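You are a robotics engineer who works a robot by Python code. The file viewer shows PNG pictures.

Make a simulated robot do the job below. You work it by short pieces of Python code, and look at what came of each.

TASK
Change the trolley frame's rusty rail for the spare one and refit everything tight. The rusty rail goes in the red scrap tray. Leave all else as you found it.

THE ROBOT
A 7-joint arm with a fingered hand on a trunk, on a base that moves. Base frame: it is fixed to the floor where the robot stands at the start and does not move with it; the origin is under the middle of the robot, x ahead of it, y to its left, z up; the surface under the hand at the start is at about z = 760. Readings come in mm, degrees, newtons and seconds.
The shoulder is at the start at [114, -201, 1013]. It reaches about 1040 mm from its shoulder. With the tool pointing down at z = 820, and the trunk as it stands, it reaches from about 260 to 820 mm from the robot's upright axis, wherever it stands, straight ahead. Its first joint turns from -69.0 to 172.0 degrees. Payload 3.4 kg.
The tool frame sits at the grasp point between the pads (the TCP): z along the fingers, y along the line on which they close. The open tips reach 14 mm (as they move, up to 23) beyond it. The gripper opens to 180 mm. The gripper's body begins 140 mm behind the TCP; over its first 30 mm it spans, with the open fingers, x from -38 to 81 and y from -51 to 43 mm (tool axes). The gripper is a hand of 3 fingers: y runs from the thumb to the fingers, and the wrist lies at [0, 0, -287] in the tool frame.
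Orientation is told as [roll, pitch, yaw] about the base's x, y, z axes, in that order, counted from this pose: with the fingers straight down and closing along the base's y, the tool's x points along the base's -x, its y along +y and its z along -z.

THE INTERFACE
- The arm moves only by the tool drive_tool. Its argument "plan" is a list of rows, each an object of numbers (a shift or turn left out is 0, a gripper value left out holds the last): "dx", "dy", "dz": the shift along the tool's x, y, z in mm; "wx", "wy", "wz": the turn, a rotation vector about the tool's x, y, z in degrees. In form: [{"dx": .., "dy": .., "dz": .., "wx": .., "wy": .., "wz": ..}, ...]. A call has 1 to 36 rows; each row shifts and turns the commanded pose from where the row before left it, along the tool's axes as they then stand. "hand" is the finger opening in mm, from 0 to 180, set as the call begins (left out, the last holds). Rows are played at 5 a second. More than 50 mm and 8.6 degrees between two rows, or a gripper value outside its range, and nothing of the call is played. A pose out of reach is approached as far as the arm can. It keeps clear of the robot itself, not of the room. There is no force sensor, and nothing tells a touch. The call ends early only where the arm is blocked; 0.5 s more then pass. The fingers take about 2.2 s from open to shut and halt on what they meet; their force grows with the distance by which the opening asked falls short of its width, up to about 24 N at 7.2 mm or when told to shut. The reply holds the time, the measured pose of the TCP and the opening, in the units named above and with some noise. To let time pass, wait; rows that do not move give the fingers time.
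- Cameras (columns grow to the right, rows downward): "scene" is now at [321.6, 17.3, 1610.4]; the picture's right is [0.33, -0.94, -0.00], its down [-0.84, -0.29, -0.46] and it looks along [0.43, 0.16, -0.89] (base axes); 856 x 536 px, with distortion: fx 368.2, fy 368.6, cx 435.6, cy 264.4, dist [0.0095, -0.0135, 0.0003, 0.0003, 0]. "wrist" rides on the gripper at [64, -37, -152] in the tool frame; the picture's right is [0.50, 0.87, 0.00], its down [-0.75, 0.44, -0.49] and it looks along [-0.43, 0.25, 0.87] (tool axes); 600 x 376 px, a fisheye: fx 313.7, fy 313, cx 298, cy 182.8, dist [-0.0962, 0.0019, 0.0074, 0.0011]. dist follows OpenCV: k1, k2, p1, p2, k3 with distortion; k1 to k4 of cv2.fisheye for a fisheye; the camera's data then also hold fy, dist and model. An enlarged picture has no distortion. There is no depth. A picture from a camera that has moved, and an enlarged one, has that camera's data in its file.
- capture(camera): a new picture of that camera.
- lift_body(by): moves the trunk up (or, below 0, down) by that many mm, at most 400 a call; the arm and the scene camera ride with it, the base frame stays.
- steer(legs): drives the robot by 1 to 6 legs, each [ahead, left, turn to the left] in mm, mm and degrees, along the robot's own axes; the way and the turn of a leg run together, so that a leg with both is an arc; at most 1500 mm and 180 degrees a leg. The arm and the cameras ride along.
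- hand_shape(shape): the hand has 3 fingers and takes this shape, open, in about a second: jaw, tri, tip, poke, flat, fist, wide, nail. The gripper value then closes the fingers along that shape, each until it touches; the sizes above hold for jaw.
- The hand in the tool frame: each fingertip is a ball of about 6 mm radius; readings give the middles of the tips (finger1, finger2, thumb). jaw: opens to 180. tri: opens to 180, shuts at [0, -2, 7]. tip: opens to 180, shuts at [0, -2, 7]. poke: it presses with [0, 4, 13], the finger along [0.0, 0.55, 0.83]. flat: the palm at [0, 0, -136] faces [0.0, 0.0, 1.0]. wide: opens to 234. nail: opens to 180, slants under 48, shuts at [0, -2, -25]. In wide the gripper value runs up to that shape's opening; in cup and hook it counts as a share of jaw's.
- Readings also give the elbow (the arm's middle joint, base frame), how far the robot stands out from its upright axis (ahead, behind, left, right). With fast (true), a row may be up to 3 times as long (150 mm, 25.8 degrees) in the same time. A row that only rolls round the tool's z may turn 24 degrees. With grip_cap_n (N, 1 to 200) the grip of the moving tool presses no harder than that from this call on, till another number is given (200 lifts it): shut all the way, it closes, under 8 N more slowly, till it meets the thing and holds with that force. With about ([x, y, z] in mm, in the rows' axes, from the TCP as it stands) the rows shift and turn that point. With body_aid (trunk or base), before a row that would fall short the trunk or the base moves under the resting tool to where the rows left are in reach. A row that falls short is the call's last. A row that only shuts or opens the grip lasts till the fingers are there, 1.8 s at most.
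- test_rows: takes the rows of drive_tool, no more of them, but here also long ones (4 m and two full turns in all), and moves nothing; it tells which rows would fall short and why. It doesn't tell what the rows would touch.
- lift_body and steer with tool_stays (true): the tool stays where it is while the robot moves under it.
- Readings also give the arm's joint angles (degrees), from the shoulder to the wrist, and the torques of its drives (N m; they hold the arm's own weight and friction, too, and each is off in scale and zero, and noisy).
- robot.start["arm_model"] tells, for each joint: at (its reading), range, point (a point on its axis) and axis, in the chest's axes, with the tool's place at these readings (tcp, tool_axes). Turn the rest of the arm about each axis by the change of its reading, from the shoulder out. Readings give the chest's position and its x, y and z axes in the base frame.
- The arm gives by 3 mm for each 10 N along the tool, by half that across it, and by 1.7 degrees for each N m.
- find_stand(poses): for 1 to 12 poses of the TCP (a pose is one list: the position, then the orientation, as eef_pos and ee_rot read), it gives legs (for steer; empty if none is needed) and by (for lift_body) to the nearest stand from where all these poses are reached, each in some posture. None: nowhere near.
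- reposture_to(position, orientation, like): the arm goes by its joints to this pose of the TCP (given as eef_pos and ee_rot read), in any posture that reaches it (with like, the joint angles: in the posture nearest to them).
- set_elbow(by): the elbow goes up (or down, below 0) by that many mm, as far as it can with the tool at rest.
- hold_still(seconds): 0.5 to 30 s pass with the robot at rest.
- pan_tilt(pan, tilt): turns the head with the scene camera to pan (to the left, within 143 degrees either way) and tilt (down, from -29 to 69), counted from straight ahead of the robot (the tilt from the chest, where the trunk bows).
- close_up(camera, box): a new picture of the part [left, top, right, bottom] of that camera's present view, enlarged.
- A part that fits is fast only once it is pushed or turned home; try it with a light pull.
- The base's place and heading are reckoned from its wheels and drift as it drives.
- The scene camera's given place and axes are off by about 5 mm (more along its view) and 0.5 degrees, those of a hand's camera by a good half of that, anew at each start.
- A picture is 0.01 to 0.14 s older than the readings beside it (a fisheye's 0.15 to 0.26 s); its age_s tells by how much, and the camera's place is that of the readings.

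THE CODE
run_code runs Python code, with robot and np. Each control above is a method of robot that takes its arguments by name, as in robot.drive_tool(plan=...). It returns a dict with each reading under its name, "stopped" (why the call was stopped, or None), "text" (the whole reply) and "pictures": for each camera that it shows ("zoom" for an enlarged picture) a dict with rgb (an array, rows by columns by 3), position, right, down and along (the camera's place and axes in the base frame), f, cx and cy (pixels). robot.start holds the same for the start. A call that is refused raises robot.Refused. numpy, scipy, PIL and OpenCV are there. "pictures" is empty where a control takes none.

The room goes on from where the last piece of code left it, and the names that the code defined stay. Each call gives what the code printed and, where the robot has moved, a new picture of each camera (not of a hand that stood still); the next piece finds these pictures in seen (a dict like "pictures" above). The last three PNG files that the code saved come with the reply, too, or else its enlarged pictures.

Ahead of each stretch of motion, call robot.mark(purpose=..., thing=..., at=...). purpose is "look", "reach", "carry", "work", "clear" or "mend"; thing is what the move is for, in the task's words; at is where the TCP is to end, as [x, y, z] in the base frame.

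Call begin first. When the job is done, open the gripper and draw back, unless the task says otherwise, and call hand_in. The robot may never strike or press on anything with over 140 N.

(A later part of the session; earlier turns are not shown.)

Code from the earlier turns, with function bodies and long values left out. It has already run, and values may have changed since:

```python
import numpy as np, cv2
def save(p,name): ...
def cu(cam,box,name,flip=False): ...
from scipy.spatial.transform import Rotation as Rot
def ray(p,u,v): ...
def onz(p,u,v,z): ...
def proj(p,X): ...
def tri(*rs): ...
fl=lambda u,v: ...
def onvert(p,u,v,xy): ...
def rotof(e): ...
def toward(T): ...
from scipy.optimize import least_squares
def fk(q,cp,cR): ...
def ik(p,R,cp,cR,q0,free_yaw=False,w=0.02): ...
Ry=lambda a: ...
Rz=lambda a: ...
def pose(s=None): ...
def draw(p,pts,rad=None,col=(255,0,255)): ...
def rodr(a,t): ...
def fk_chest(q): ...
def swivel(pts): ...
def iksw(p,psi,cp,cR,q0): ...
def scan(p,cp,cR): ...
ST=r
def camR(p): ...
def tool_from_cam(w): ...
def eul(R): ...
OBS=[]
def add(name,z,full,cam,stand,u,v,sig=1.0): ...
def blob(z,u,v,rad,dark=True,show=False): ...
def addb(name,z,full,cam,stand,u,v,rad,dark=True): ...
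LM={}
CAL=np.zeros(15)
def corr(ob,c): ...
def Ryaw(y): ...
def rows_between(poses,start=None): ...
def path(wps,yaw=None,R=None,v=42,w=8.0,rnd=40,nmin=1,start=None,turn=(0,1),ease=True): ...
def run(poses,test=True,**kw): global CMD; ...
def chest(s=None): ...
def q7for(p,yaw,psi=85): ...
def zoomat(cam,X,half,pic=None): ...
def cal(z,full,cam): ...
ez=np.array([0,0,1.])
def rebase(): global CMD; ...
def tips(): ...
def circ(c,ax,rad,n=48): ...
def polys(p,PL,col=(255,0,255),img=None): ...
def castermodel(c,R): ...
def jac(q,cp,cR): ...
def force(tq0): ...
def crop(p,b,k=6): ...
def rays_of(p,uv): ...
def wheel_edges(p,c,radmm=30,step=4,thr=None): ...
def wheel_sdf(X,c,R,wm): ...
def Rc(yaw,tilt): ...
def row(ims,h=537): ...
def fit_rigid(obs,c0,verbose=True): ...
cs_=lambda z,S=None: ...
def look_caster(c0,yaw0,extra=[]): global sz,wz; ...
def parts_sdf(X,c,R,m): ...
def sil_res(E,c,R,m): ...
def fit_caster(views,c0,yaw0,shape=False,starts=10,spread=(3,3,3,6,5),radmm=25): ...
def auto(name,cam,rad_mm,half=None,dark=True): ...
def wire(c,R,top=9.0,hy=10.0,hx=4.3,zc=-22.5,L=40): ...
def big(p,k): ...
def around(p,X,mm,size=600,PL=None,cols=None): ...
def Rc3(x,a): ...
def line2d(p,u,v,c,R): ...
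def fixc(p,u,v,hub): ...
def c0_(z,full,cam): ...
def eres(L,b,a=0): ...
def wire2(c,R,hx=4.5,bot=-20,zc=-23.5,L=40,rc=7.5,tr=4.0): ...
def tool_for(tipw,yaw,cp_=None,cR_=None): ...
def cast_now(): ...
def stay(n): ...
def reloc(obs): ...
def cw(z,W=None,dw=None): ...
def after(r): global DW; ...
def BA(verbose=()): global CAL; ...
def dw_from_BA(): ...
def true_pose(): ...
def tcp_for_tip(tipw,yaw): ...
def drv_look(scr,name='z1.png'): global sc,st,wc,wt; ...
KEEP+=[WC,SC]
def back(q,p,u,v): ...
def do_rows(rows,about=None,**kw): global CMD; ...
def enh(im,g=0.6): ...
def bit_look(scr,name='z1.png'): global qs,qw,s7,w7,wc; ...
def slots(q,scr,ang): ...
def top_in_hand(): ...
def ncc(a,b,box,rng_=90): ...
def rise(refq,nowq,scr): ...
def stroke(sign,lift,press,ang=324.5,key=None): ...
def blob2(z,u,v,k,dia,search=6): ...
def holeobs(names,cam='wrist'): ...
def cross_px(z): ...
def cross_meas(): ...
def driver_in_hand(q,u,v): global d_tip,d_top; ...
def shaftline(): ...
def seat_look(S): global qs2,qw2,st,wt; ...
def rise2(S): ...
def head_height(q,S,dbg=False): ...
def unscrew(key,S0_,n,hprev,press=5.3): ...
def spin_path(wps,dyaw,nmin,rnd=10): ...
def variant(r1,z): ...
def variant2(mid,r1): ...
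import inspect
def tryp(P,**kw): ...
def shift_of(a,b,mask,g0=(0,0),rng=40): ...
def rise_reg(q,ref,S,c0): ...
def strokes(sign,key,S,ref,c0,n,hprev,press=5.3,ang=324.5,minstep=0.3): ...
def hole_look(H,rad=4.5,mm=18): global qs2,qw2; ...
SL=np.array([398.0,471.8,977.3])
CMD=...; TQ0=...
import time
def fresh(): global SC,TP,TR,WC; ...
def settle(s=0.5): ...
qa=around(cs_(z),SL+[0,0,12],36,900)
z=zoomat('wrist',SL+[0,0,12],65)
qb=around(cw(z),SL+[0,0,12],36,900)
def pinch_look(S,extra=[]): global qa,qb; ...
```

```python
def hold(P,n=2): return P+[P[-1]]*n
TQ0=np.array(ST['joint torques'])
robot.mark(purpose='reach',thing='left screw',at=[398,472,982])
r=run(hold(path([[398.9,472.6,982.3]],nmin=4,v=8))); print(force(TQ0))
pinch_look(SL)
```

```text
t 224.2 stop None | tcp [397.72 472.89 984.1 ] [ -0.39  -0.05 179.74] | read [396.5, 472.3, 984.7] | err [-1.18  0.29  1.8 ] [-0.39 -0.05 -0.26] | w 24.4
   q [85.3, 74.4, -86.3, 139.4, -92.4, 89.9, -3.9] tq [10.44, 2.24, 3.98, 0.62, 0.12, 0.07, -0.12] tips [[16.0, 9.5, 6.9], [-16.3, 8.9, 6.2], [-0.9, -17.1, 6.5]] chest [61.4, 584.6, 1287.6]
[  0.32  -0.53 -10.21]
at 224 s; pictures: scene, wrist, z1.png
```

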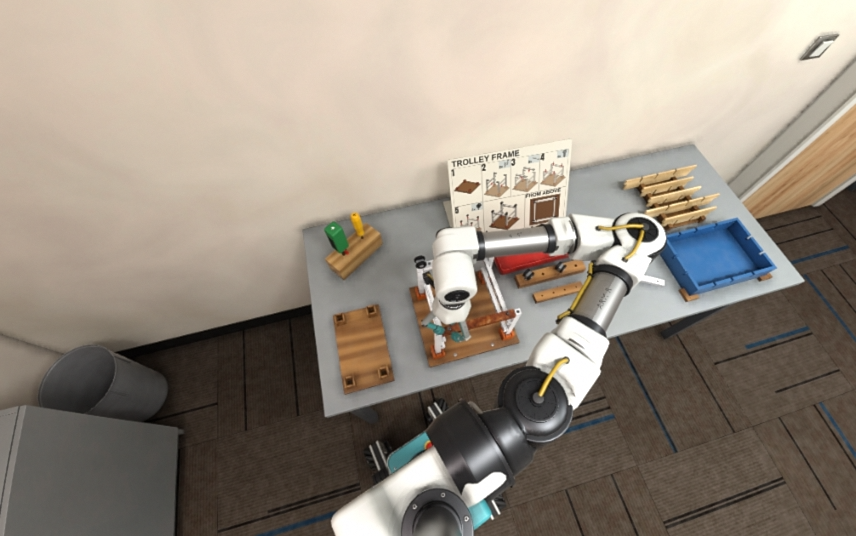

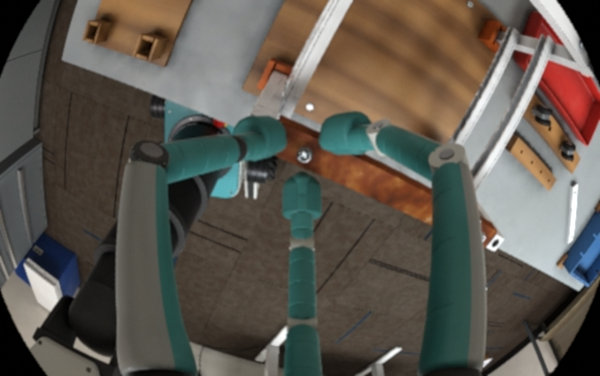

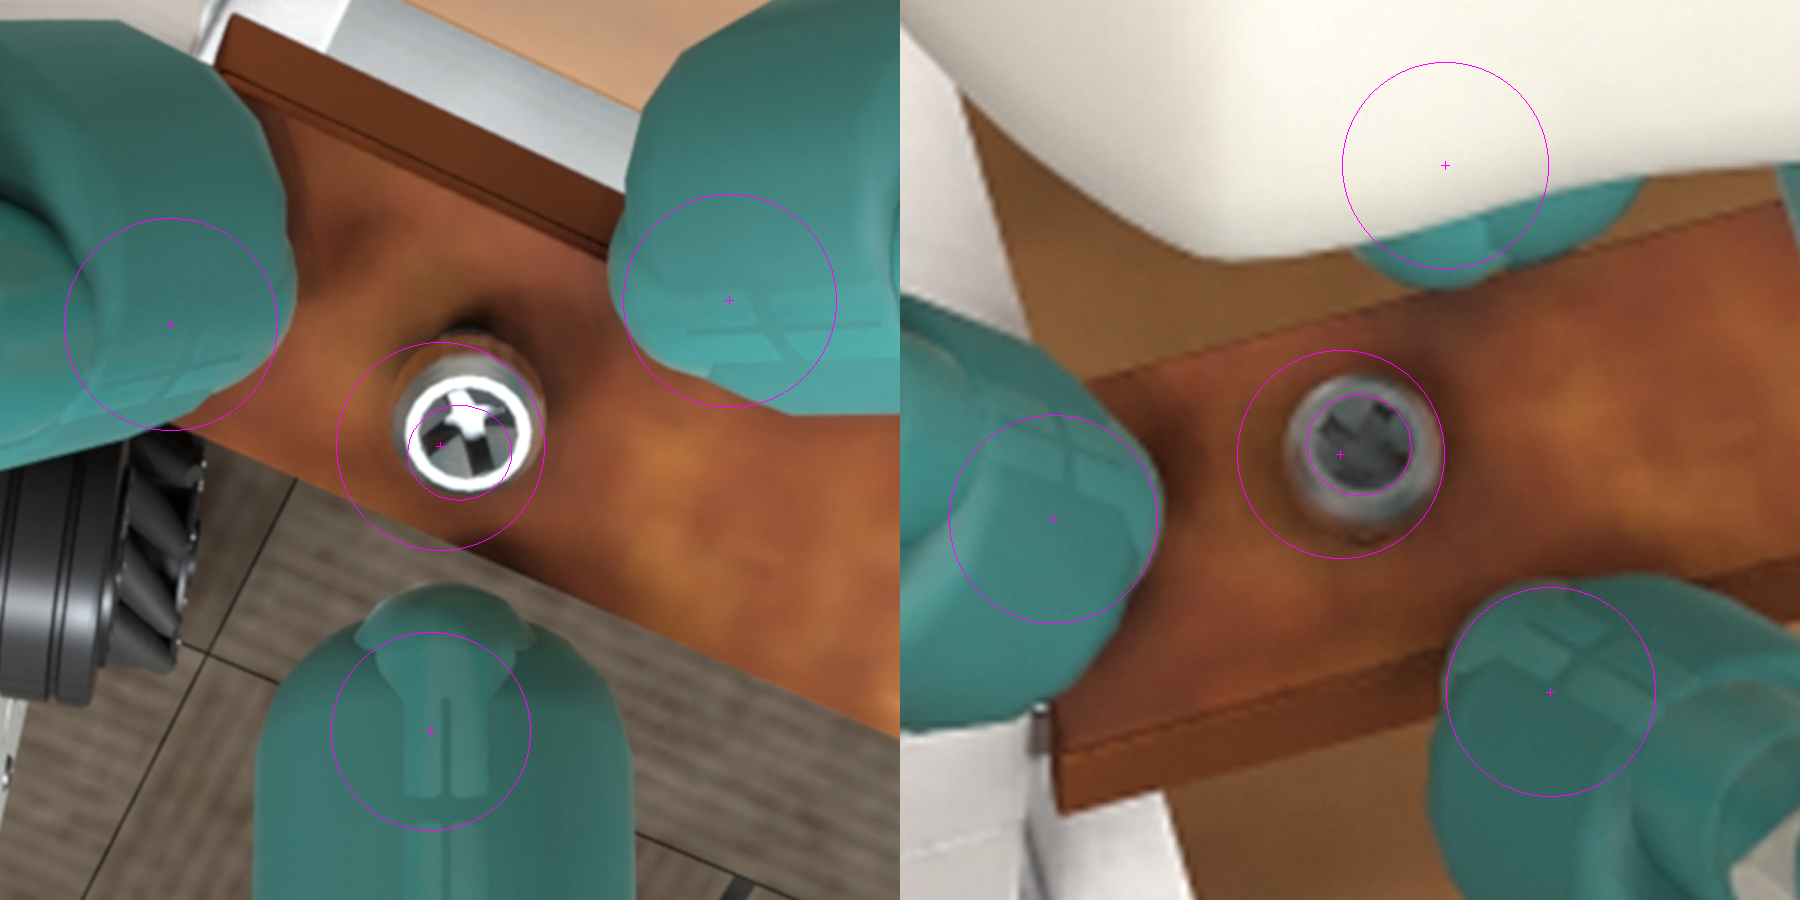

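```python
def Rx(a): return Rot.from_rotvec(np.radians([a,0,0])).as_matrix()
R0=CMD[1]; R=R0@Rx(6); C=np.array([399.4,472.3,985.9])+R0@[0,0,8]; T=C-R@[0,0,8]
robot.mark(purpose='reach',thing='left screw',at=list(T))
r=run(hold(path([T],R=R,nmin=2),2),hand=16); print(force(TQ0))
pinch_look(SL)
```

```text
t 225.7 stop None | tcp [398.2  468.49 988.57] [ 6.07  0.02 -0.13] | read [396.5, 468.7, 988.3] | err [-1.2  -2.97  2.71] [ 0.07  0.02 -0.13] | w 13.9
   q [84.3, 81.6, -85.3, 140.4, -91.1, 83.8, -10.3] tq [10.04, 0.02, 5.14, 0.16, 0.24, -1.2, -0.04] tips [[12.2, 6.9, 7.4], [-10.8, 6.2, 6.4], [0.1, -3.7, 3.0]] chest [61.1, 583.1, 1287.4]
[ 0.89  4.89 -9.78]
at 226 s; pictures: scene, wrist, z1.png
```

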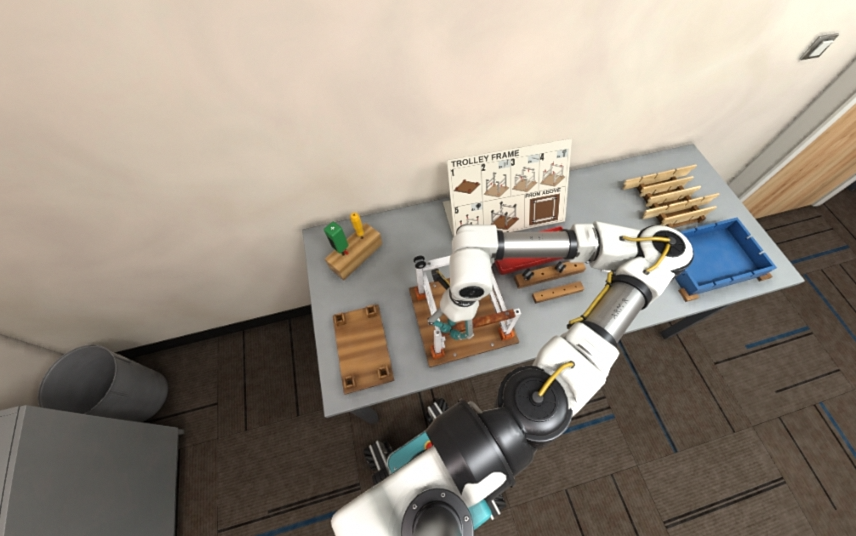

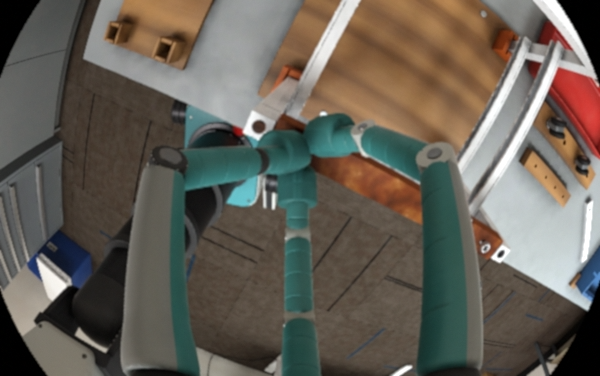

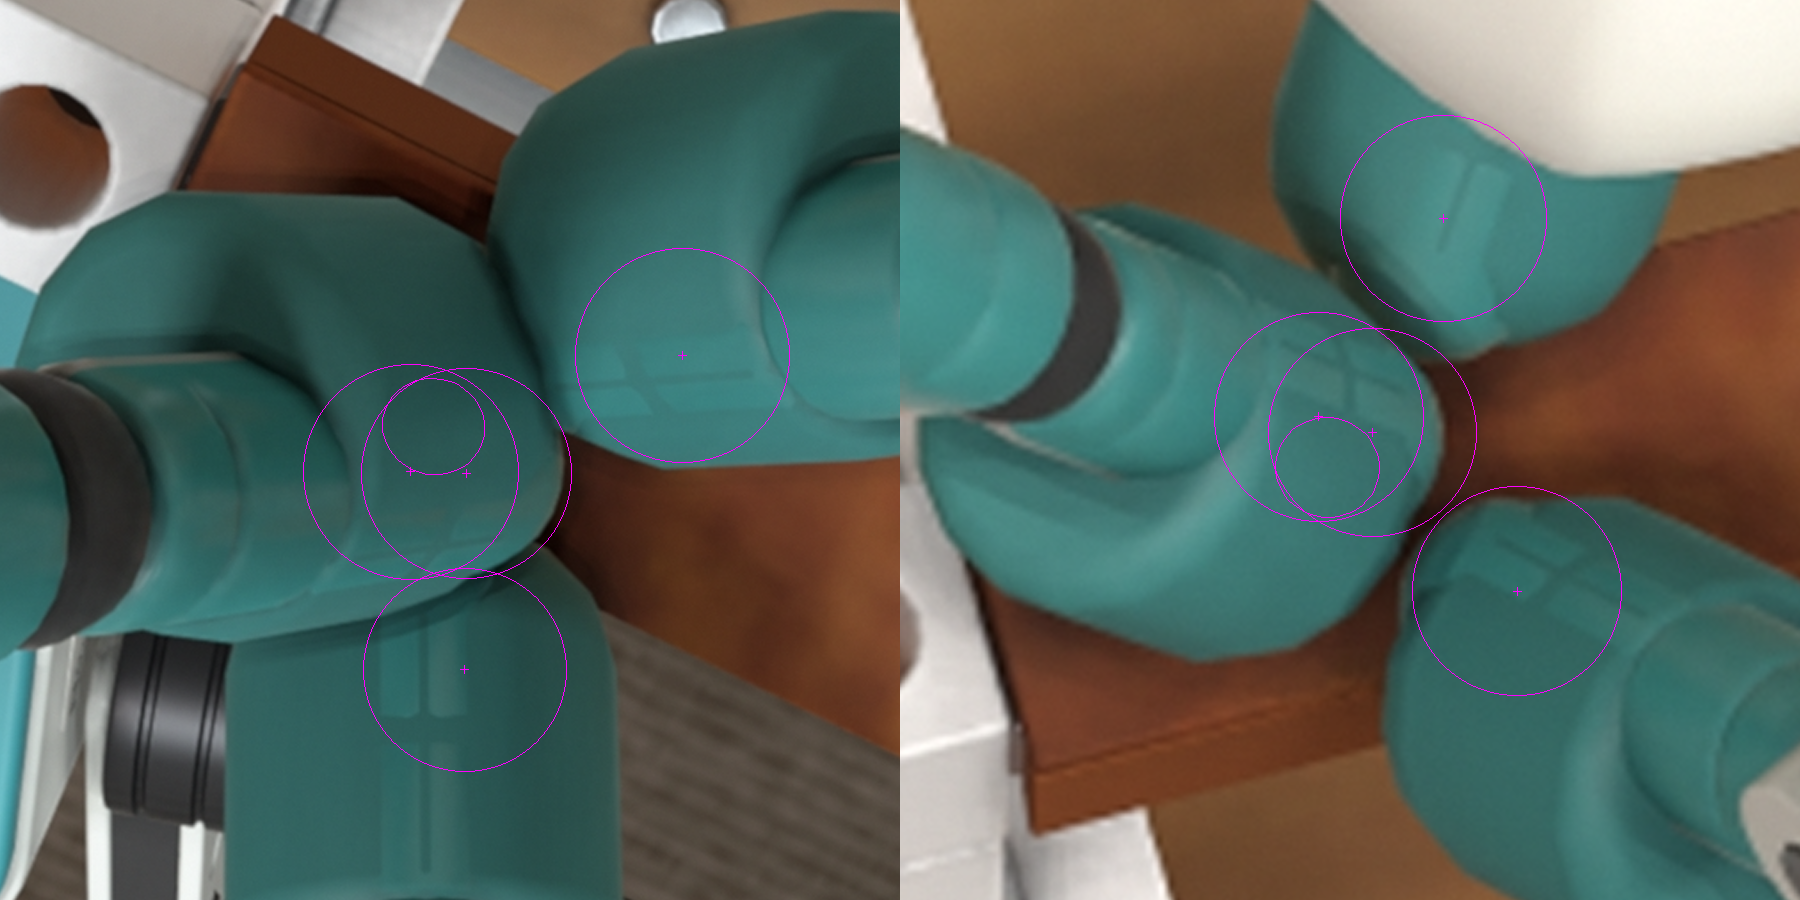

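```python
robot.mark(purpose='mend',thing='left screw',at=list(CMD[0]+[0,0,16]))
c=CMD[0].copy(); R=CMD[1]
r=run(hold([(c+[0,-2,2],R),(c+[0,-4,5],R),(c+[0,-4,9],R),(c+[0,-2,13],R),(c+[0,0,16],R)],2),hand=24); print(force(TQ0))
pinch_look(SL)
```

```text
t 227.3 stop None | tcp [ 398.63  470.73 1003.37] [ 5.98  0.09 -0.12] | read [396.6, 471.4, 1003.5] | err [-0.77 -0.73  1.52] [-0.02  0.09 -0.12] | w 23.8
   q [85.5, 81.3, -83.7, 140.5, -88.9, 85.5, -9.9] tq [11.26, 1.22, 6.12, 0.36, 0.96, -0.15, -0.03] tips [[14.6, 9.5, 6.5], [-16.4, 8.8, 7.3], [0.5, -17.7, 7.3]] chest [60.8, 585.0, 1286.1]
[-0.39  0.52 -1.78]
at 227 s; pictures: scene, wrist, z1.png
```

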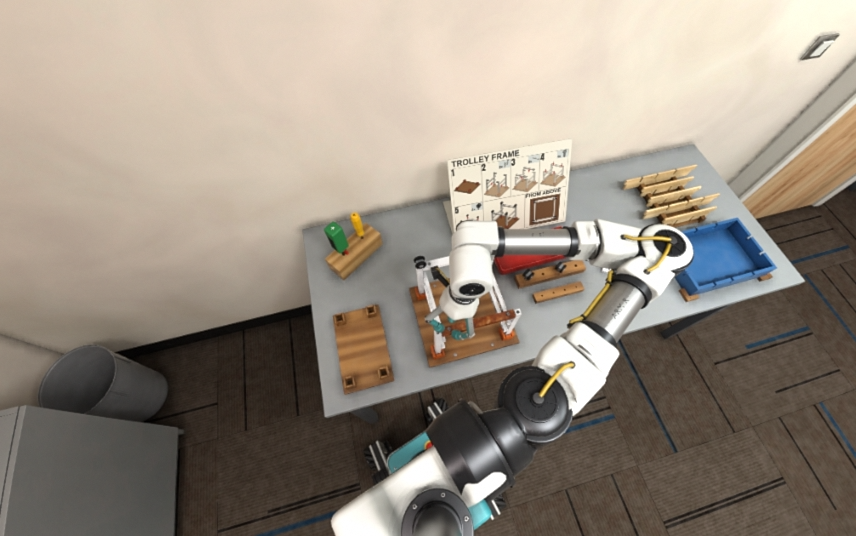

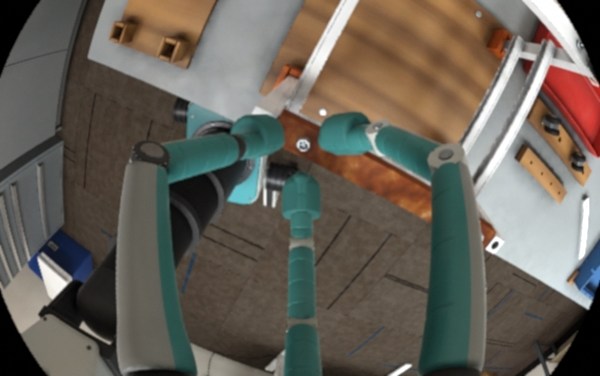

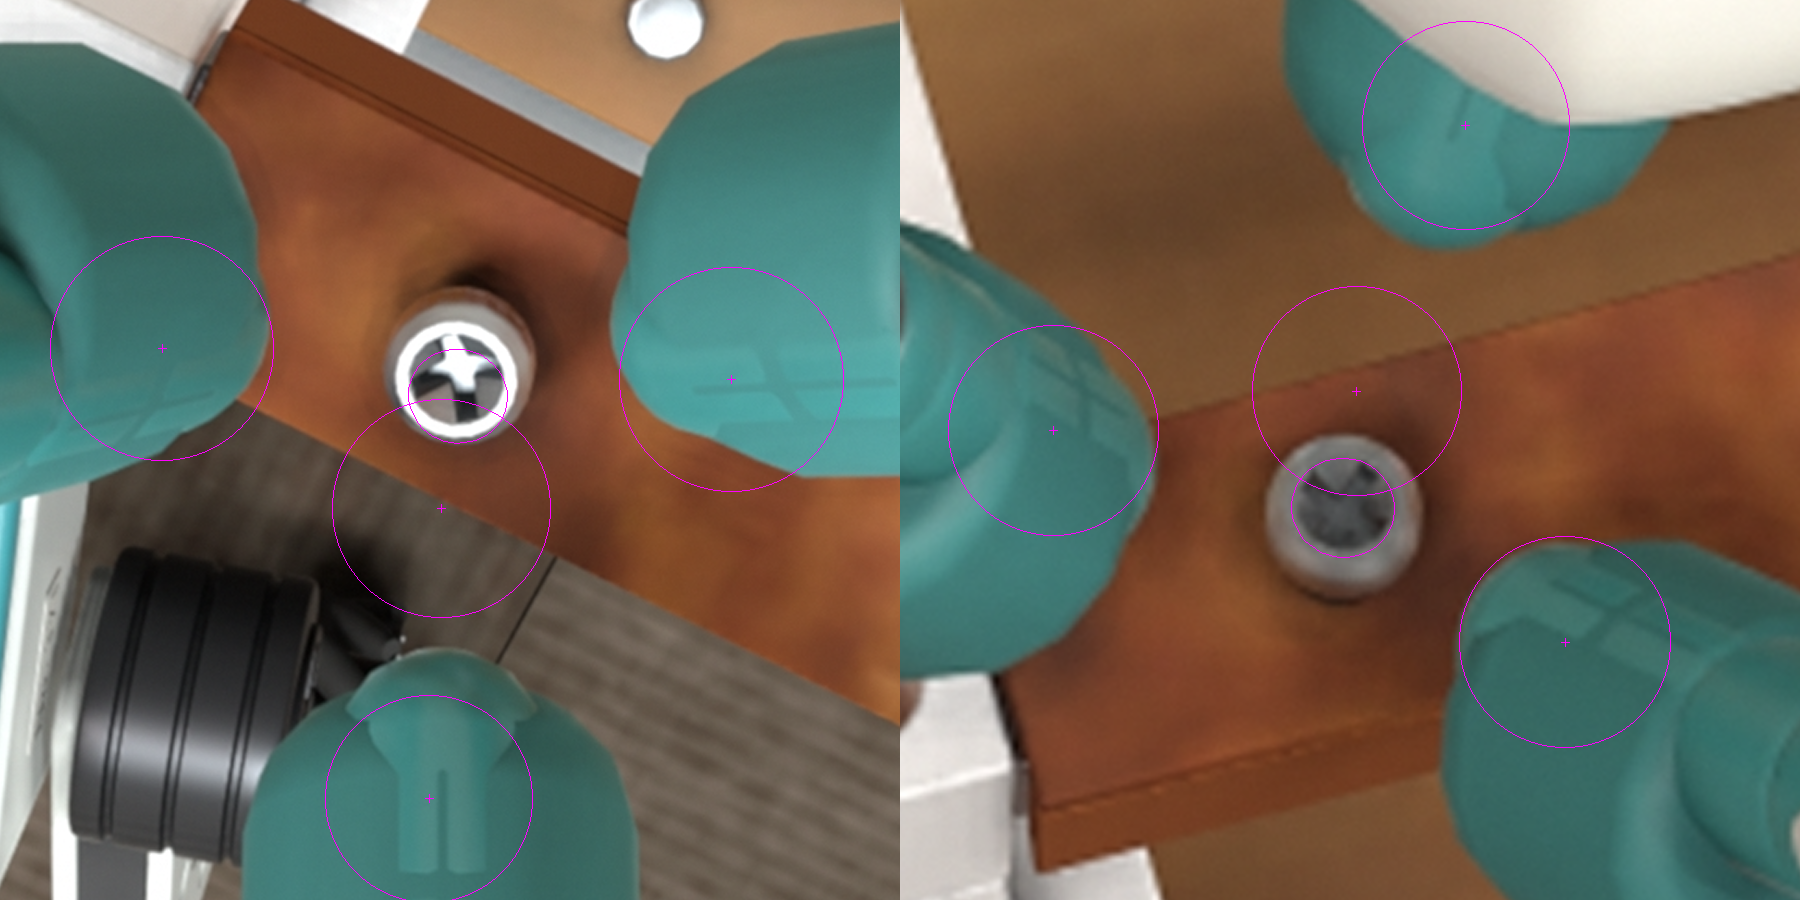

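```python
print(KEEP.keys() if hasattr(KEEP,'keys') else KEEP)
X=(LM['s1']+LM['s2'])/2; z=zoomat('scene',X,14); qa=around(cs_(z),X,34,900)
z=zoomat('wrist',X,16); qb=around(cw(z),X,34,900)
save(np.hstack([enh(qa['rgb'],.7),enh(qb['rgb'],.7)]),'z1.png')
print(len(OBS),type(OBS[0]),[type(x) for x in OBS[0]])
```

```text
...,
        [0, 1, 0],
        [0, 1, 0],
        [0, 0, 0]],

       [[0, 0, 0],
        [0, 0, 0],
        [1, 1, 2],
        ...,
        [0, 0, 0],
        [1, 2, 1],
        [0, 0, 0]]], shape=(376, 600, 3), dtype=uint8)}, {'position': array([ 141.3,  578.8, 1830.6]), 'right': array([-0.19, -0.98, -0.  ]), 'down': array([-0.87,  0.17, -0.47]), 'along': array([ 0.46, -0.09, -0.89]), 'f': 368.2, 'cx': 435.6, 'cy': 264.4, 'fy': 368.6, 'dist': array([ 0.01, -0.01,  0.  ,  0.  ,  0.  ]), 'model': 'radial', 'age_s': 0.1, 'rgb': array([[[218, 201, 181],
        [216, 199, 179],
        [220, 202, 182],
        ...,
        [255, 254, 236],
        [254, 253, 235],
        [255, 255, 238]],

       [[217, 200, 180],
        [219, 201, 181],
        [220, 202, 182],
        ...,
        [255, 254, 235],
        [255, 255, 237],
        [255, 254, 237]],

       [[219, 201, 181],
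        [218, 200, 180],
        [220, 201, 182],
        ...,
        [255, 255, 236],
        [255, 255, 235],
        [255, 254, 234]],

       ...,

       [[ 97,  96,  91],
        [ 96,  94,  89],
        [ 97,  95,  89],
        ...,
        [ 98,  83,  71],
        [ 95,  82,  69],
        [ 94,  81,  68]],

       [[ 96,  95,  91],
        [ 98,  96,  92],
        [ 97,  95,  90],
        ...,
        [ 97,  82,  70],
        [ 97,  83,  70],
        [ 97,  84,  71]],

       [[ 97,  95,  91],
        [ 98,  95,  92],
        [ 97,  95,  91],
        ...,
        [ 98,  84,  72],
        [ 99,  84,  72],
        [ 96,  82,  69]]], shape=(536, 856, 3), dtype=uint8)}, {'position': array([  84.8,   16.4, 1830.6]), 'right': array([ 0.33, -0.94, -0.  ]), 'down': array([-0.84, -0.29, -0.46]), 'along': array([ 0.44,  0.16, -0.89]), 'f': 368.2, 'cx': 435.6, 'cy': 264.4, 'fy': 368.6, 'dist': array([ 0.01, -0.01,  0.  ,  0.  ,  0.  ]), 'model': 'radial', 'age_s': 0.109, 'rgb': array([[[190, 170, 153],
        [187, 166, 150],
        [187, 167, 150],
        ...,
        [254, 251, 229],
        [254, 252, 229],
        [255, 252, 229]],

       [[189, 169, 152],
        [188, 168, 151],
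        [189, 168, 152],
        ...,
        [255, 251, 229],
        [254, 250, 228],
        [254, 250, 227]],

       [[188, 168, 152],
        [187, 167, 151],
        [189, 168, 152],
        ...,
        [255, 251, 229],
        [255, 251, 229],
        [255, 252, 229]],

       ...,

       [[ 87,  85,  84],
        [ 88,  87,  85],
        [ 87,  86,  84],
        ...,
        [ 78,  66,  54],
        [ 76,  63,  51],
        [ 75,  63,  51]],

       [[ 86,  85,  83],
        [ 87,  86,  84],
        [ 87,  86,  84],
        ...,
        [ 79,  68,  57],
        [ 76,  64,  53],
        [ 76,  64,  53]],

       [[ 87,  86,  82],
        [ 87,  86,  83],
        [ 87,  87,  85],
        ...,
        [ 79,  68,  57],
        [ 77,  65,  54],
        [ 78,  66,  55]]], shape=(536, 856, 3), dtype=uint8)}, {'position': array([ 321.6,   17.3, 1610.4]), 'right': array([ 0.33, -0.94, -0.  ]), 'down': array([-0.84, -0.29, -0.46]), 'along': array([ 0.43,  0.16, -0.89]), 'f': 368.2, 'cx': 435.6, 'cy': 264.4, 'fy': 368.6, 'dist': array([ 0.01, -0.01,  0.  ,  0.  ,  0.  ]), 'model': 'radial', 'age_s': 0.114, 'rgb': array([[[216, 198, 178],
        [215, 197, 177],
        [216, 198, 178],
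        ...,
        [254, 247, 225],
        [255, 248, 226],
        [255, 249, 226]],

       [[214, 196, 177],
        [215, 197, 177],
        [214, 197, 176],
        ...,
        [254, 247, 225],
        [253, 247, 224],
        [253, 247, 224]],

       [[214, 197, 177],
        [215, 197, 177],
        [215, 197, 177],
        ...,
        [255, 248, 225],
        [254, 247, 223],
        [255, 249, 225]],

       ...,

       [[ 63,  51,  40],
        [ 66,  54,  43],
        [ 68,  55,  45],
        ...,
        [255, 255, 251],
        [255, 255, 253],
        [255, 255, 254]],

       [[ 68,  55,  44],
        [ 70,  57,  46],
        [ 70,  56,  46],
        ...,
        [255, 255, 250],
        [255, 255, 252],
        [254, 254, 253]],

       [[ 71,  59,  48],
        [ 75,  62,  51],
        [ 71,  56,  47],
        ...,
        [248, 247, 238],
        [255, 255, 251],
        [255, 254, 253]]], shape=(536, 856, 3), dtype=uint8)}, {'position': array([ 371.2,  -33.8, 1319.4]), 'right': array([-0.5 ,  0.87,  0.  ]), 'down': array([0.75, 0.43, 0.49]), 'along': array([ 0.43,  0.25, -0.87]), 'f': 313.7, 'cx': 298.0, 'cy': 182.8, 'fy': 313.0, 'dist': array([-0.1 ,  0.  ,  0.01,  0.  ]), 'model': 'fisheye', 'age_s': 0.227, 'rgb': array([[[0, 0, 0],
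        [0, 0, 0],
        [0, 0, 0],
        ...,
        [0, 0, 0],
        [0, 0, 0],
        [0, 1, 0]],

       [[0, 0, 0],
        [0, 0, 0],
        [0, 0, 0],
        ...,
        [0, 0, 0],
        [1, 1, 0],
        [1, 1, 0]],

       [[0, 0, 0],
        [0, 0, 0],
        [1, 1, 1],
        ...,
        [0, 0, 0],
        [0, 0, 0],
        [0, 0, 0]],

       ...,

       [[0, 0, 0],
        [0, 0, 0],
        [0, 0, 0],
        ...,
        [0, 0, 0],
        [0, 0, 0],
        [0, 1, 1]],

       [[0, 0, 0],
        [0, 0, 0],
        [0, 0, 0],
        ...,
        [0, 0, 0],
        [0, 0, 0],
        [0, 0, 0]],

       [[1, 0, 1],
        [0, 0, 1],
        [0, 0, 1],
        ...,
        [0, 0, 0],
        [0, 0, 0],
        [0, 0, 1]]], shape=(376, 600, 3), dtype=uint8)}, {'position': array([ 336.9,  434.7, 1290.2]), 'right': array([-0.59,  0.81,  0.  ]), 'down': array([0.71, 0.51, 0.49]), 'along': array([ 0.4 ,  0.29, -0.87]), 'f': 313.7, 'cx': 298.0, 'cy': 182.8, 'fy': 313.0, 'dist': array([-0.1 ,  0.  ,  0.01,  0.  ]), 'model': 'fisheye', 'age_s': 0.214, 'rgb': array([[[1, 2, 1],
        [0, 1, 0],
        [0, 0, 0],
        ...,
        [1, 1, 1],
        [1, 1, 1],
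        [0, 0, 0]],

       [[0, 0, 0],
        [0, 0, 0],
        [0, 0, 0],
        ...,
        [0, 1, 1],
        [0, 0, 1],
        [0, 0, 0]],

       [[0, 0, 0],
        [0, 0, 0],
        [0, 1, 0],
        ...,
        [0, 1, 0],
        [0, 0, 1],
        [0, 0, 1]],

       ...,

       [[1, 1, 0],
        [2, 1, 0],
        [1, 1, 0],
        ...,
        [0, 0, 0],
        [0, 0, 0],
        [0, 0, 0]],

       [[0, 0, 0],
        [1, 1, 1],
        [0, 0, 0],
        ...,
        [0, 1, 0],
        [0, 0, 0],
        [0, 1, 0]],

       [[0, 0, 0],
        [0, 0, 0],
        [0, 0, 0],
        ...,
        [0, 0, 0],
        [0, 0, 0],
        [0, 0, 0]]], shape=(376, 600, 3), dtype=uint8)}, {'position': array([ 141.7,  574.6, 1828.9]), 'right': array([-0.19, -0.98, -0.  ]), 'down': array([-0.87,  0.17, -0.46]), 'along': array([ 0.46, -0.09, -0.89]), 'f': 368.2, 'cx': 435.6, 'cy': 264.4, 'fy': 368.6, 'dist': array([ 0.01, -0.01,  0.  ,  0.  ,  0.  ]), 'model': 'radial', 'age_s': 0.1, 'rgb': array([[[219, 201, 182],
        [219, 201, 181],
        [217, 199, 179],
        ...,
        [255, 255, 235],
        [255, 255, 235],
        [255, 255, 235]],

       [[219, 200, 181],
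        [218, 200, 180],
        [219, 201, 181],
        ...,
        [254, 254, 233],
        [255, 255, 234],
        [255, 255, 235]],

       [[218, 199, 180],
        [219, 201, 181],
        [220, 202, 182],
        ...,
        [255, 255, 234],
        [255, 255, 234],
        [254, 253, 233]],

       ...,

       [[ 97,  96,  91],
        [ 97,  96,  91],
        [ 97,  96,  92],
        ...,
        [ 99,  84,  72],
        [ 99,  84,  72],
        [ 96,  82,  70]],

       [[ 97,  96,  91],
        [ 97,  97,  92],
        [ 97,  96,  92],
        ...,
        [ 99,  85,  72],
        [ 99,  84,  72],
        [ 97,  82,  70]],

       [[ 98,  97,  91],
        [ 98,  97,  91],
        [ 98,  97,  92],
        ...,
        [ 97,  82,  70],
        [100,  84,  72],
        [ 99,  82,  70]]], shape=(536, 856, 3), dtype=uint8)}]
101 <class 'dict'> [<class 'str'>, <class 'str'>, <class 'str'>, <class 'str'>, <class 'str'>, <class 'str'>, <class 'str'>, <class 'str'>]
at 227 s; pictures: z1.png
```

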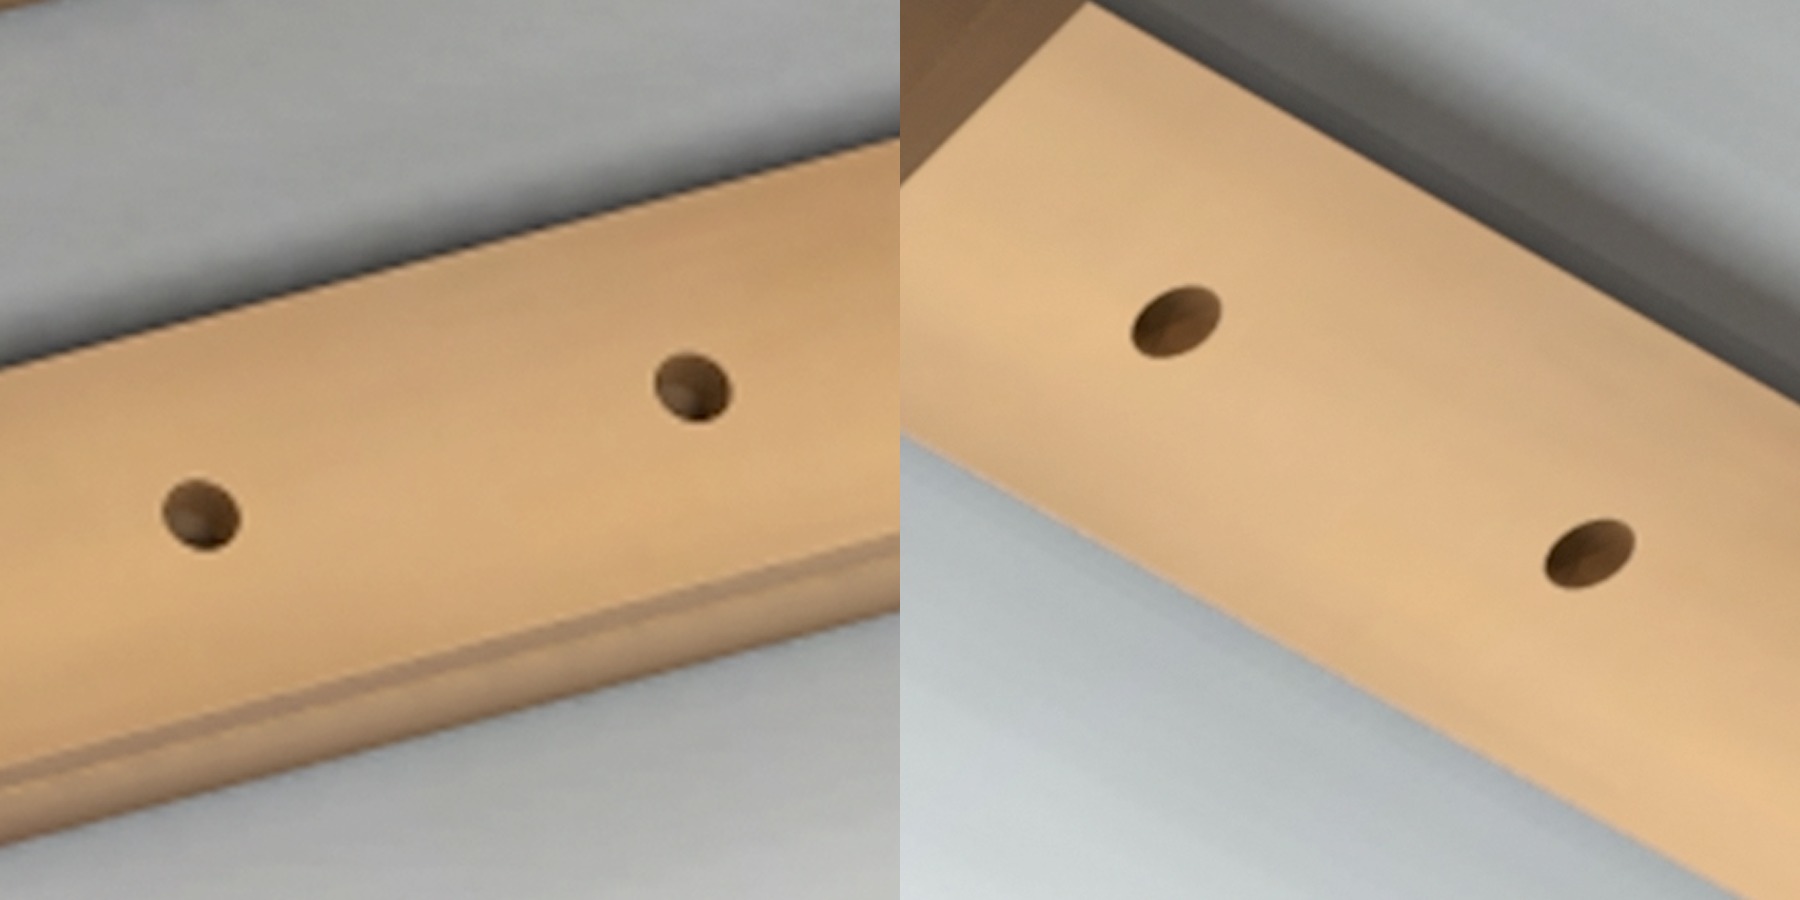

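```python
Xc=TP+TR@[0,0,7]
zw=zoomat('wrist',Xc,92); qW=around(cw(zw),Xc,46,920)
zs=zoomat('scene',Xc,26); qS=around(cs_(zs),Xc,46,920)
def teal(q):
    im=cv2.GaussianBlur(q['rgb'],(0,0),1.2).astype(float); return (im[...,1]-im[...,0])/(im.sum(2)+30)
save(np.hstack([qW['rgb'],qS['rgb']]),'z1.png')
save(np.hstack([(np.clip(teal(q)*8,0,1)*255).astype(np.uint8) for q in (qW,qS)])[::2,::2],'z2.png')
```

```text
at 227 s; pictures: z1.png, z2.png
```

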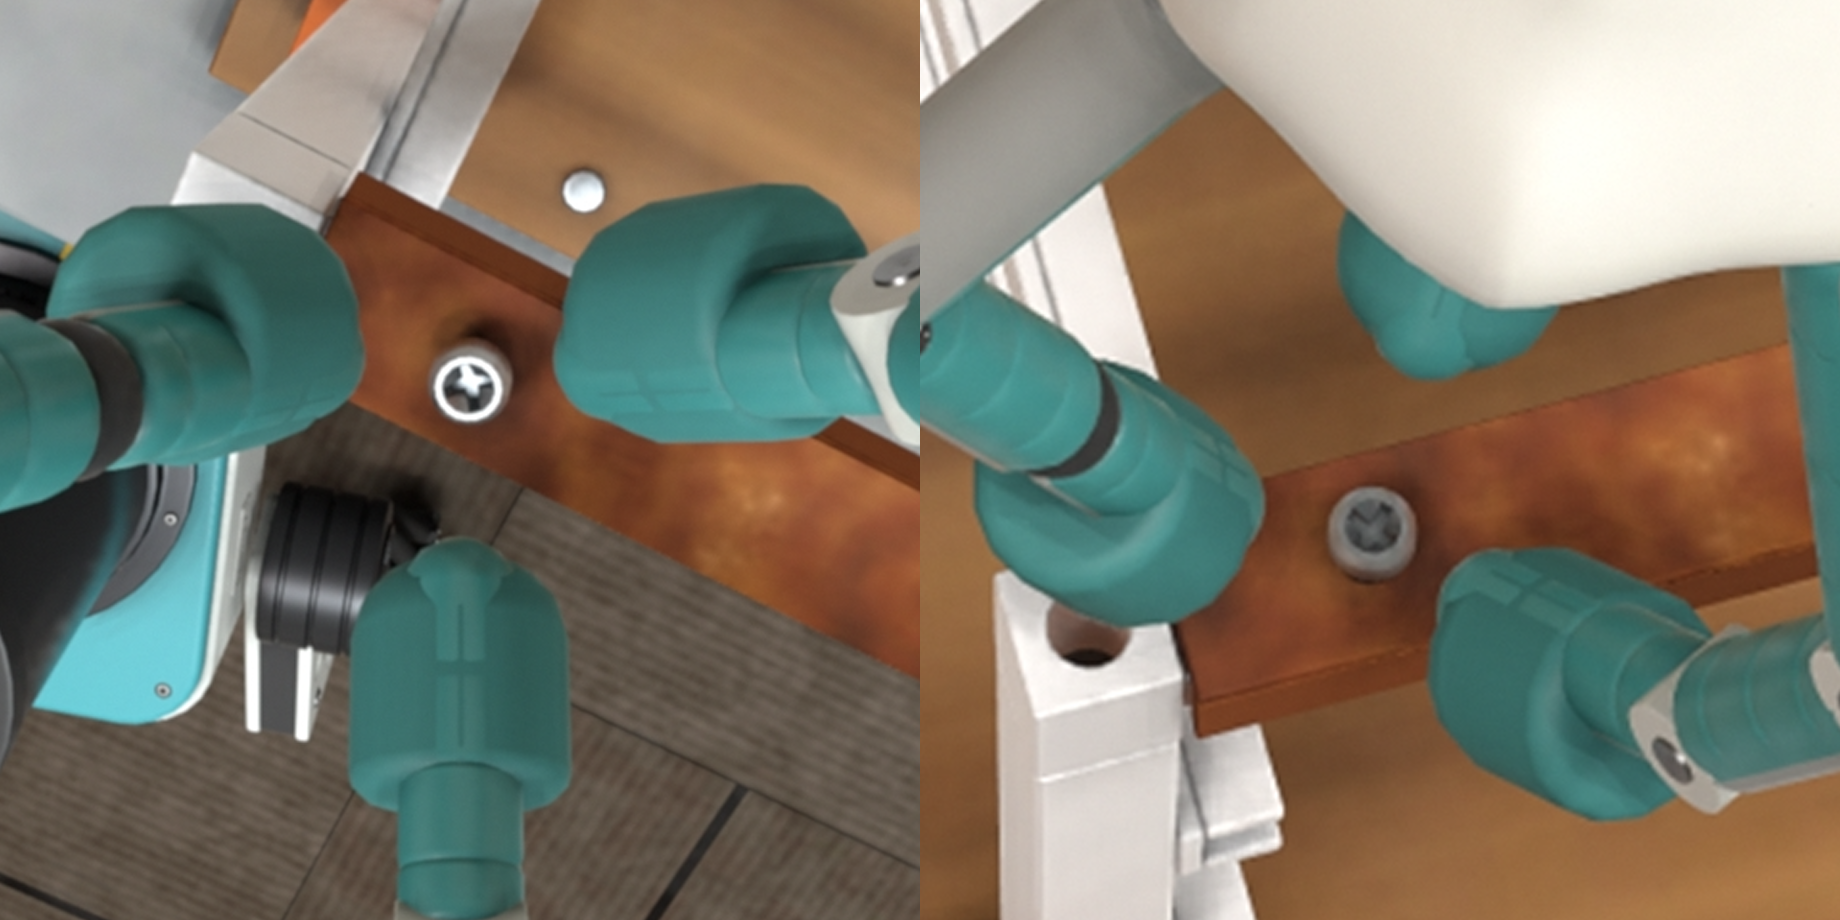

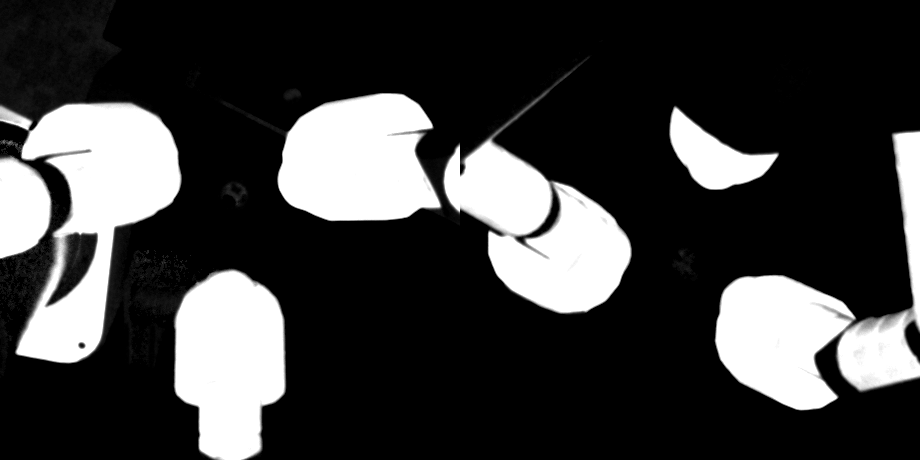

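```python
from scipy.spatial import ConvexHull
def contour_pts(q,boxes):
    m=(teal(q)>0.04).astype(np.uint8); cs,_=cv2.findContours(m,cv2.RETR_LIST,cv2.CHAIN_APPROX_NONE); P=np.vstack([c[:,0] for c in cs if len(c)>200]).astype(float)
    return [P[np.any([(P[:,0]>b[0])&(P[:,1]>b[1])&(P[:,0]<b[2])&(P[:,1]<b[3]) for b in bs],0)][::5] for bs in boxes]
# order: finger1, finger2, thumb
CW_=contour_pts(qW,[[(540,170,855,235),(540,170,700,450),(540,425,800,450)],[(335,525,585,795)],[(70,195,375,290),(250,195,375,445)]])
CS_=contour_pts(qS,[[(410,235,440,330),(440,320,640,390)],[(500,540,760,600),(500,540,560,760),(500,730,740,830)],[(60,500,350,630),(230,385,350,630)]])
def projN(q,X):
    d=X-q['position']; z=d@q['along']; return np.c_[q['cx']+q['f']*(d@q['right'])/z,q['cy']+q['f']*(d@q['down'])/z]
ICO=np.array([[np.cos(a)*np.cos(b),np.sin(a)*np.cos(b),np.sin(b)] for a in np.linspace(0,2*np.pi,24,endpoint=False) for b in np.linspace(-1.5,1.5,13)])
AZ=[30,150,270]
def finger_pts(x,k):
    r,zb,rb,al,Rp,o,s0,s1,c=x[:9]; a=np.radians(AZ[k]); er=np.array([np.cos(a),np.sin(a),0]); et=np.array([-np.sin(a),np.cos(a),0]); e3=np.array([0,0,1.]); al=np.radians(al)
    ax=-er*np.sin(al)+e3*np.cos(al); n=er*np.cos(al)+e3*np.sin(al); B=er*r+e3*zb; th=np.linspace(0,2*np.pi,24,endpoint=False); ring=np.outer(np.cos(th),n)+np.outer(np.sin(th),et); pts=[]
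    for t in np.linspace(0,np.pi/2,4):
        pts.append(B+o*n+ax*(s0-c+c*np.sin(t))+ring*(Rp-c+c*np.cos(t))); pts.append(B+o*n+ax*(-s1+x[9]-x[9]*np.sin(t))+ring*(Rp-x[9]+x[9]*np.cos(t)))
    return B+rb*ICO,np.vstack(pts)
def sd(q,Xs,pts,off):
    uv=projN(q,TP+Xs@TR.T)+off; h=ConvexHull(uv).equations; return (pts@h[:,:2].T+h[:,2]).max(1)
def resf(x):
    out=[]
    for q,C,off in ((qW,CW_,x[10:12]),(qS,CS_,x[12:14])):
        for k in range(3):
            b,p=finger_pts(x,k); out.append(np.minimum(sd(q,b,C[k],off),sd(q,p,C[k],off)))
    return np.r_[np.concatenate(out),(x[1]-7)*5]
x0=np.array([18,7,6,40,11,5,2,18,2,2,0,-20,0,0.]); s=least_squares(resf,x0,loss='soft_l1',f_scale=2,diff_step=None,x_scale=1); print(s.x,np.std(s.fun)); FX=s.x
b,p=finger_pts(FX,2); i=p[:,2].argmax(); print('lowest',p[i],'ball',FX[0],FX[1])
ims=[]
for q,C,off in ((qW,CW_,FX[10:12]),(qS,CS_,FX[12:14])):
    im=q['rgb'].copy()
    for k in range(3):
        for Xs in finger_pts(FX,k):
            uv=projN(q,TP+Xs@TR.T)+off; cv2.polylines(im,[uv[ConvexHull(uv).vertices].round().astype(np.int32)],True,(255,0,255),1)
        for u in C[k]: cv2.circle(im,tuple(int(a) for a in u),1,(255,255,0),-1)
    ims.append(im)
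save(np.hstack(ims),'z1.png')
```

```text
[ 18.24   6.4    6.33  44.72  11.43   4.54   4.96  18.36   8.24   1.61
  -0.97 -22.5   -3.21  19.02] 7.150289941468438
lowest [ -0.   -23.95  17.48] ball 18.236316113698873 6.401132000150259
at 227 s; pictures: z1.png
```

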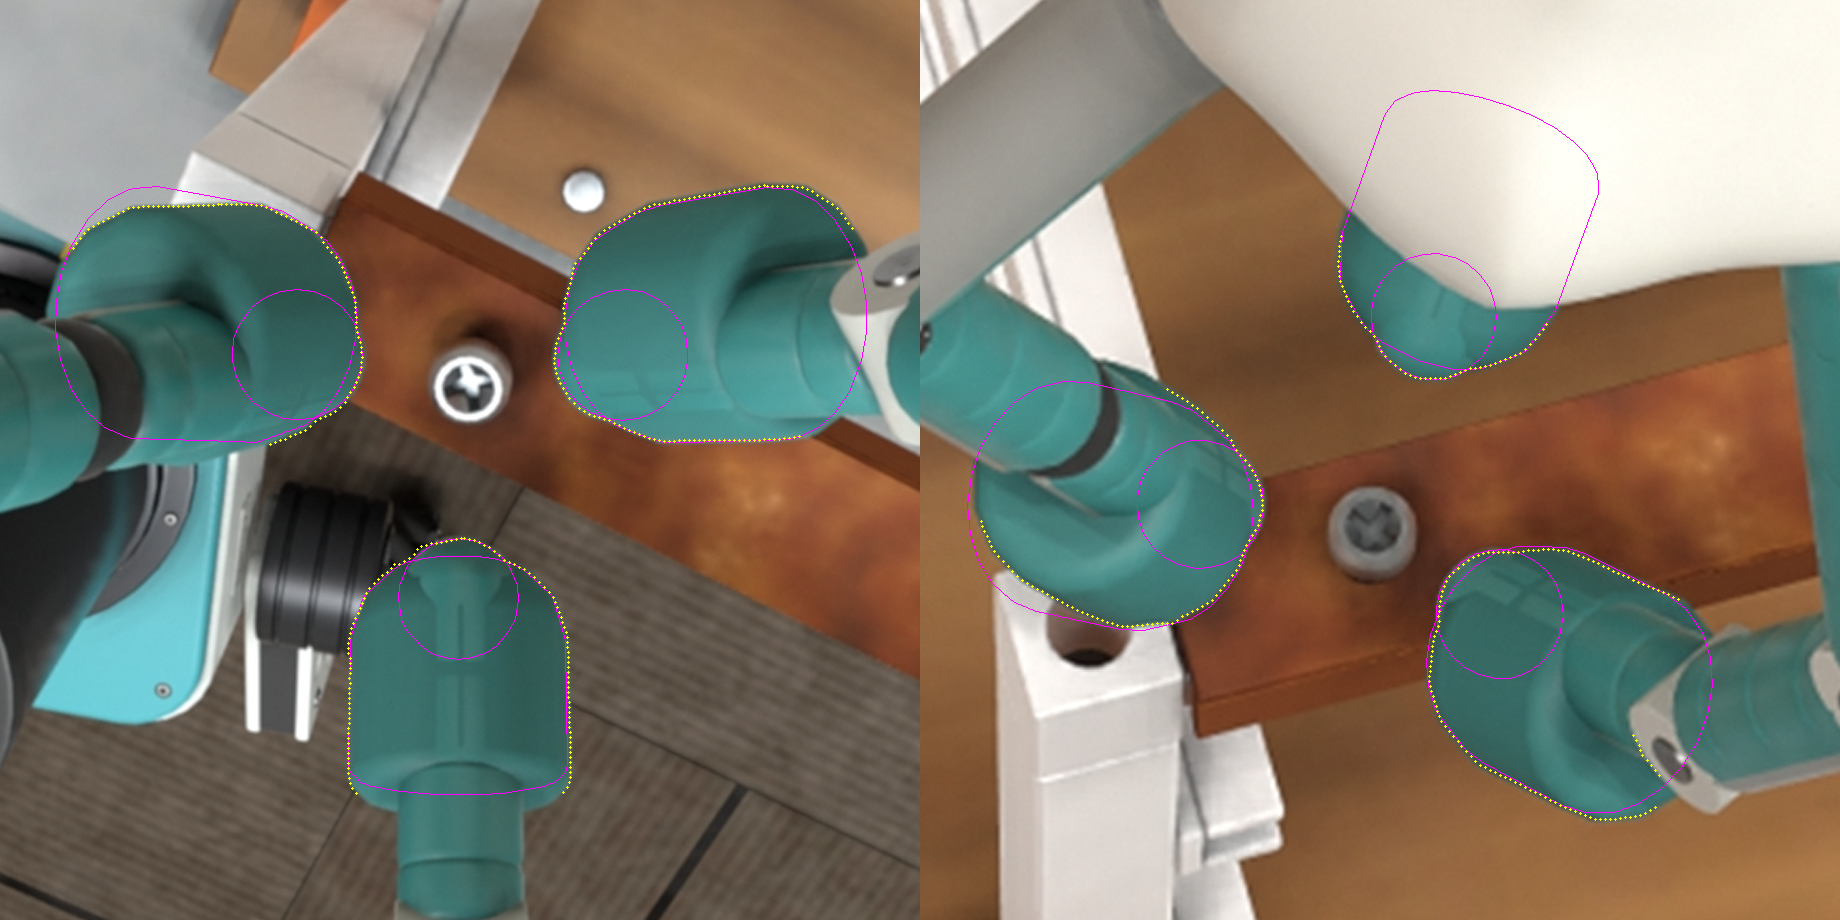

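```python
cen=TP+TR@[0,0,FX[1]]
uw=proj(qW,cen)+FX[10:12]; us=proj(qS,cen)+FX[12:14]
def tri2(a,b):
    (o1,d1),(o2,d2)=a,b; A=np.zeros((3,3)); B=np.zeros(3)
    for o,d in (a,b):
        d=d/np.linalg.norm(d); M=np.eye(3)-np.outer(d,d); A+=M; B+=M@o
    X=np.linalg.solve(A,B); return X,[np.linalg.norm(np.cross(X-o,d/np.linalg.norm(d))) for o,d in (a,b)]
Xb=tri2(ray(qW,*uw),ray(qS,*us)); Xs_=tri2(ray(qW,467.5,388),ray(qS,452,525)); print(cen,Xb,Xs_); print('true rel',Xb[0]-Xs_[0],'assumed rel',cen-SL)
```

```text
[398.62 471.4  997.01] (array([398.51, 471.76, 991.41]), [np.float64(0.249467024561174), np.float64(0.24946702456119266)]) (array([398.51, 472.02, 976.15]), [np.float64(0.41027947225377603), np.float64(0.4102794722538281)])
true rel [-0.   -0.26 15.25] assumed rel [ 0.62 -0.4  19.71]
at 227 s; pictures: none, as the robot has not moved
```

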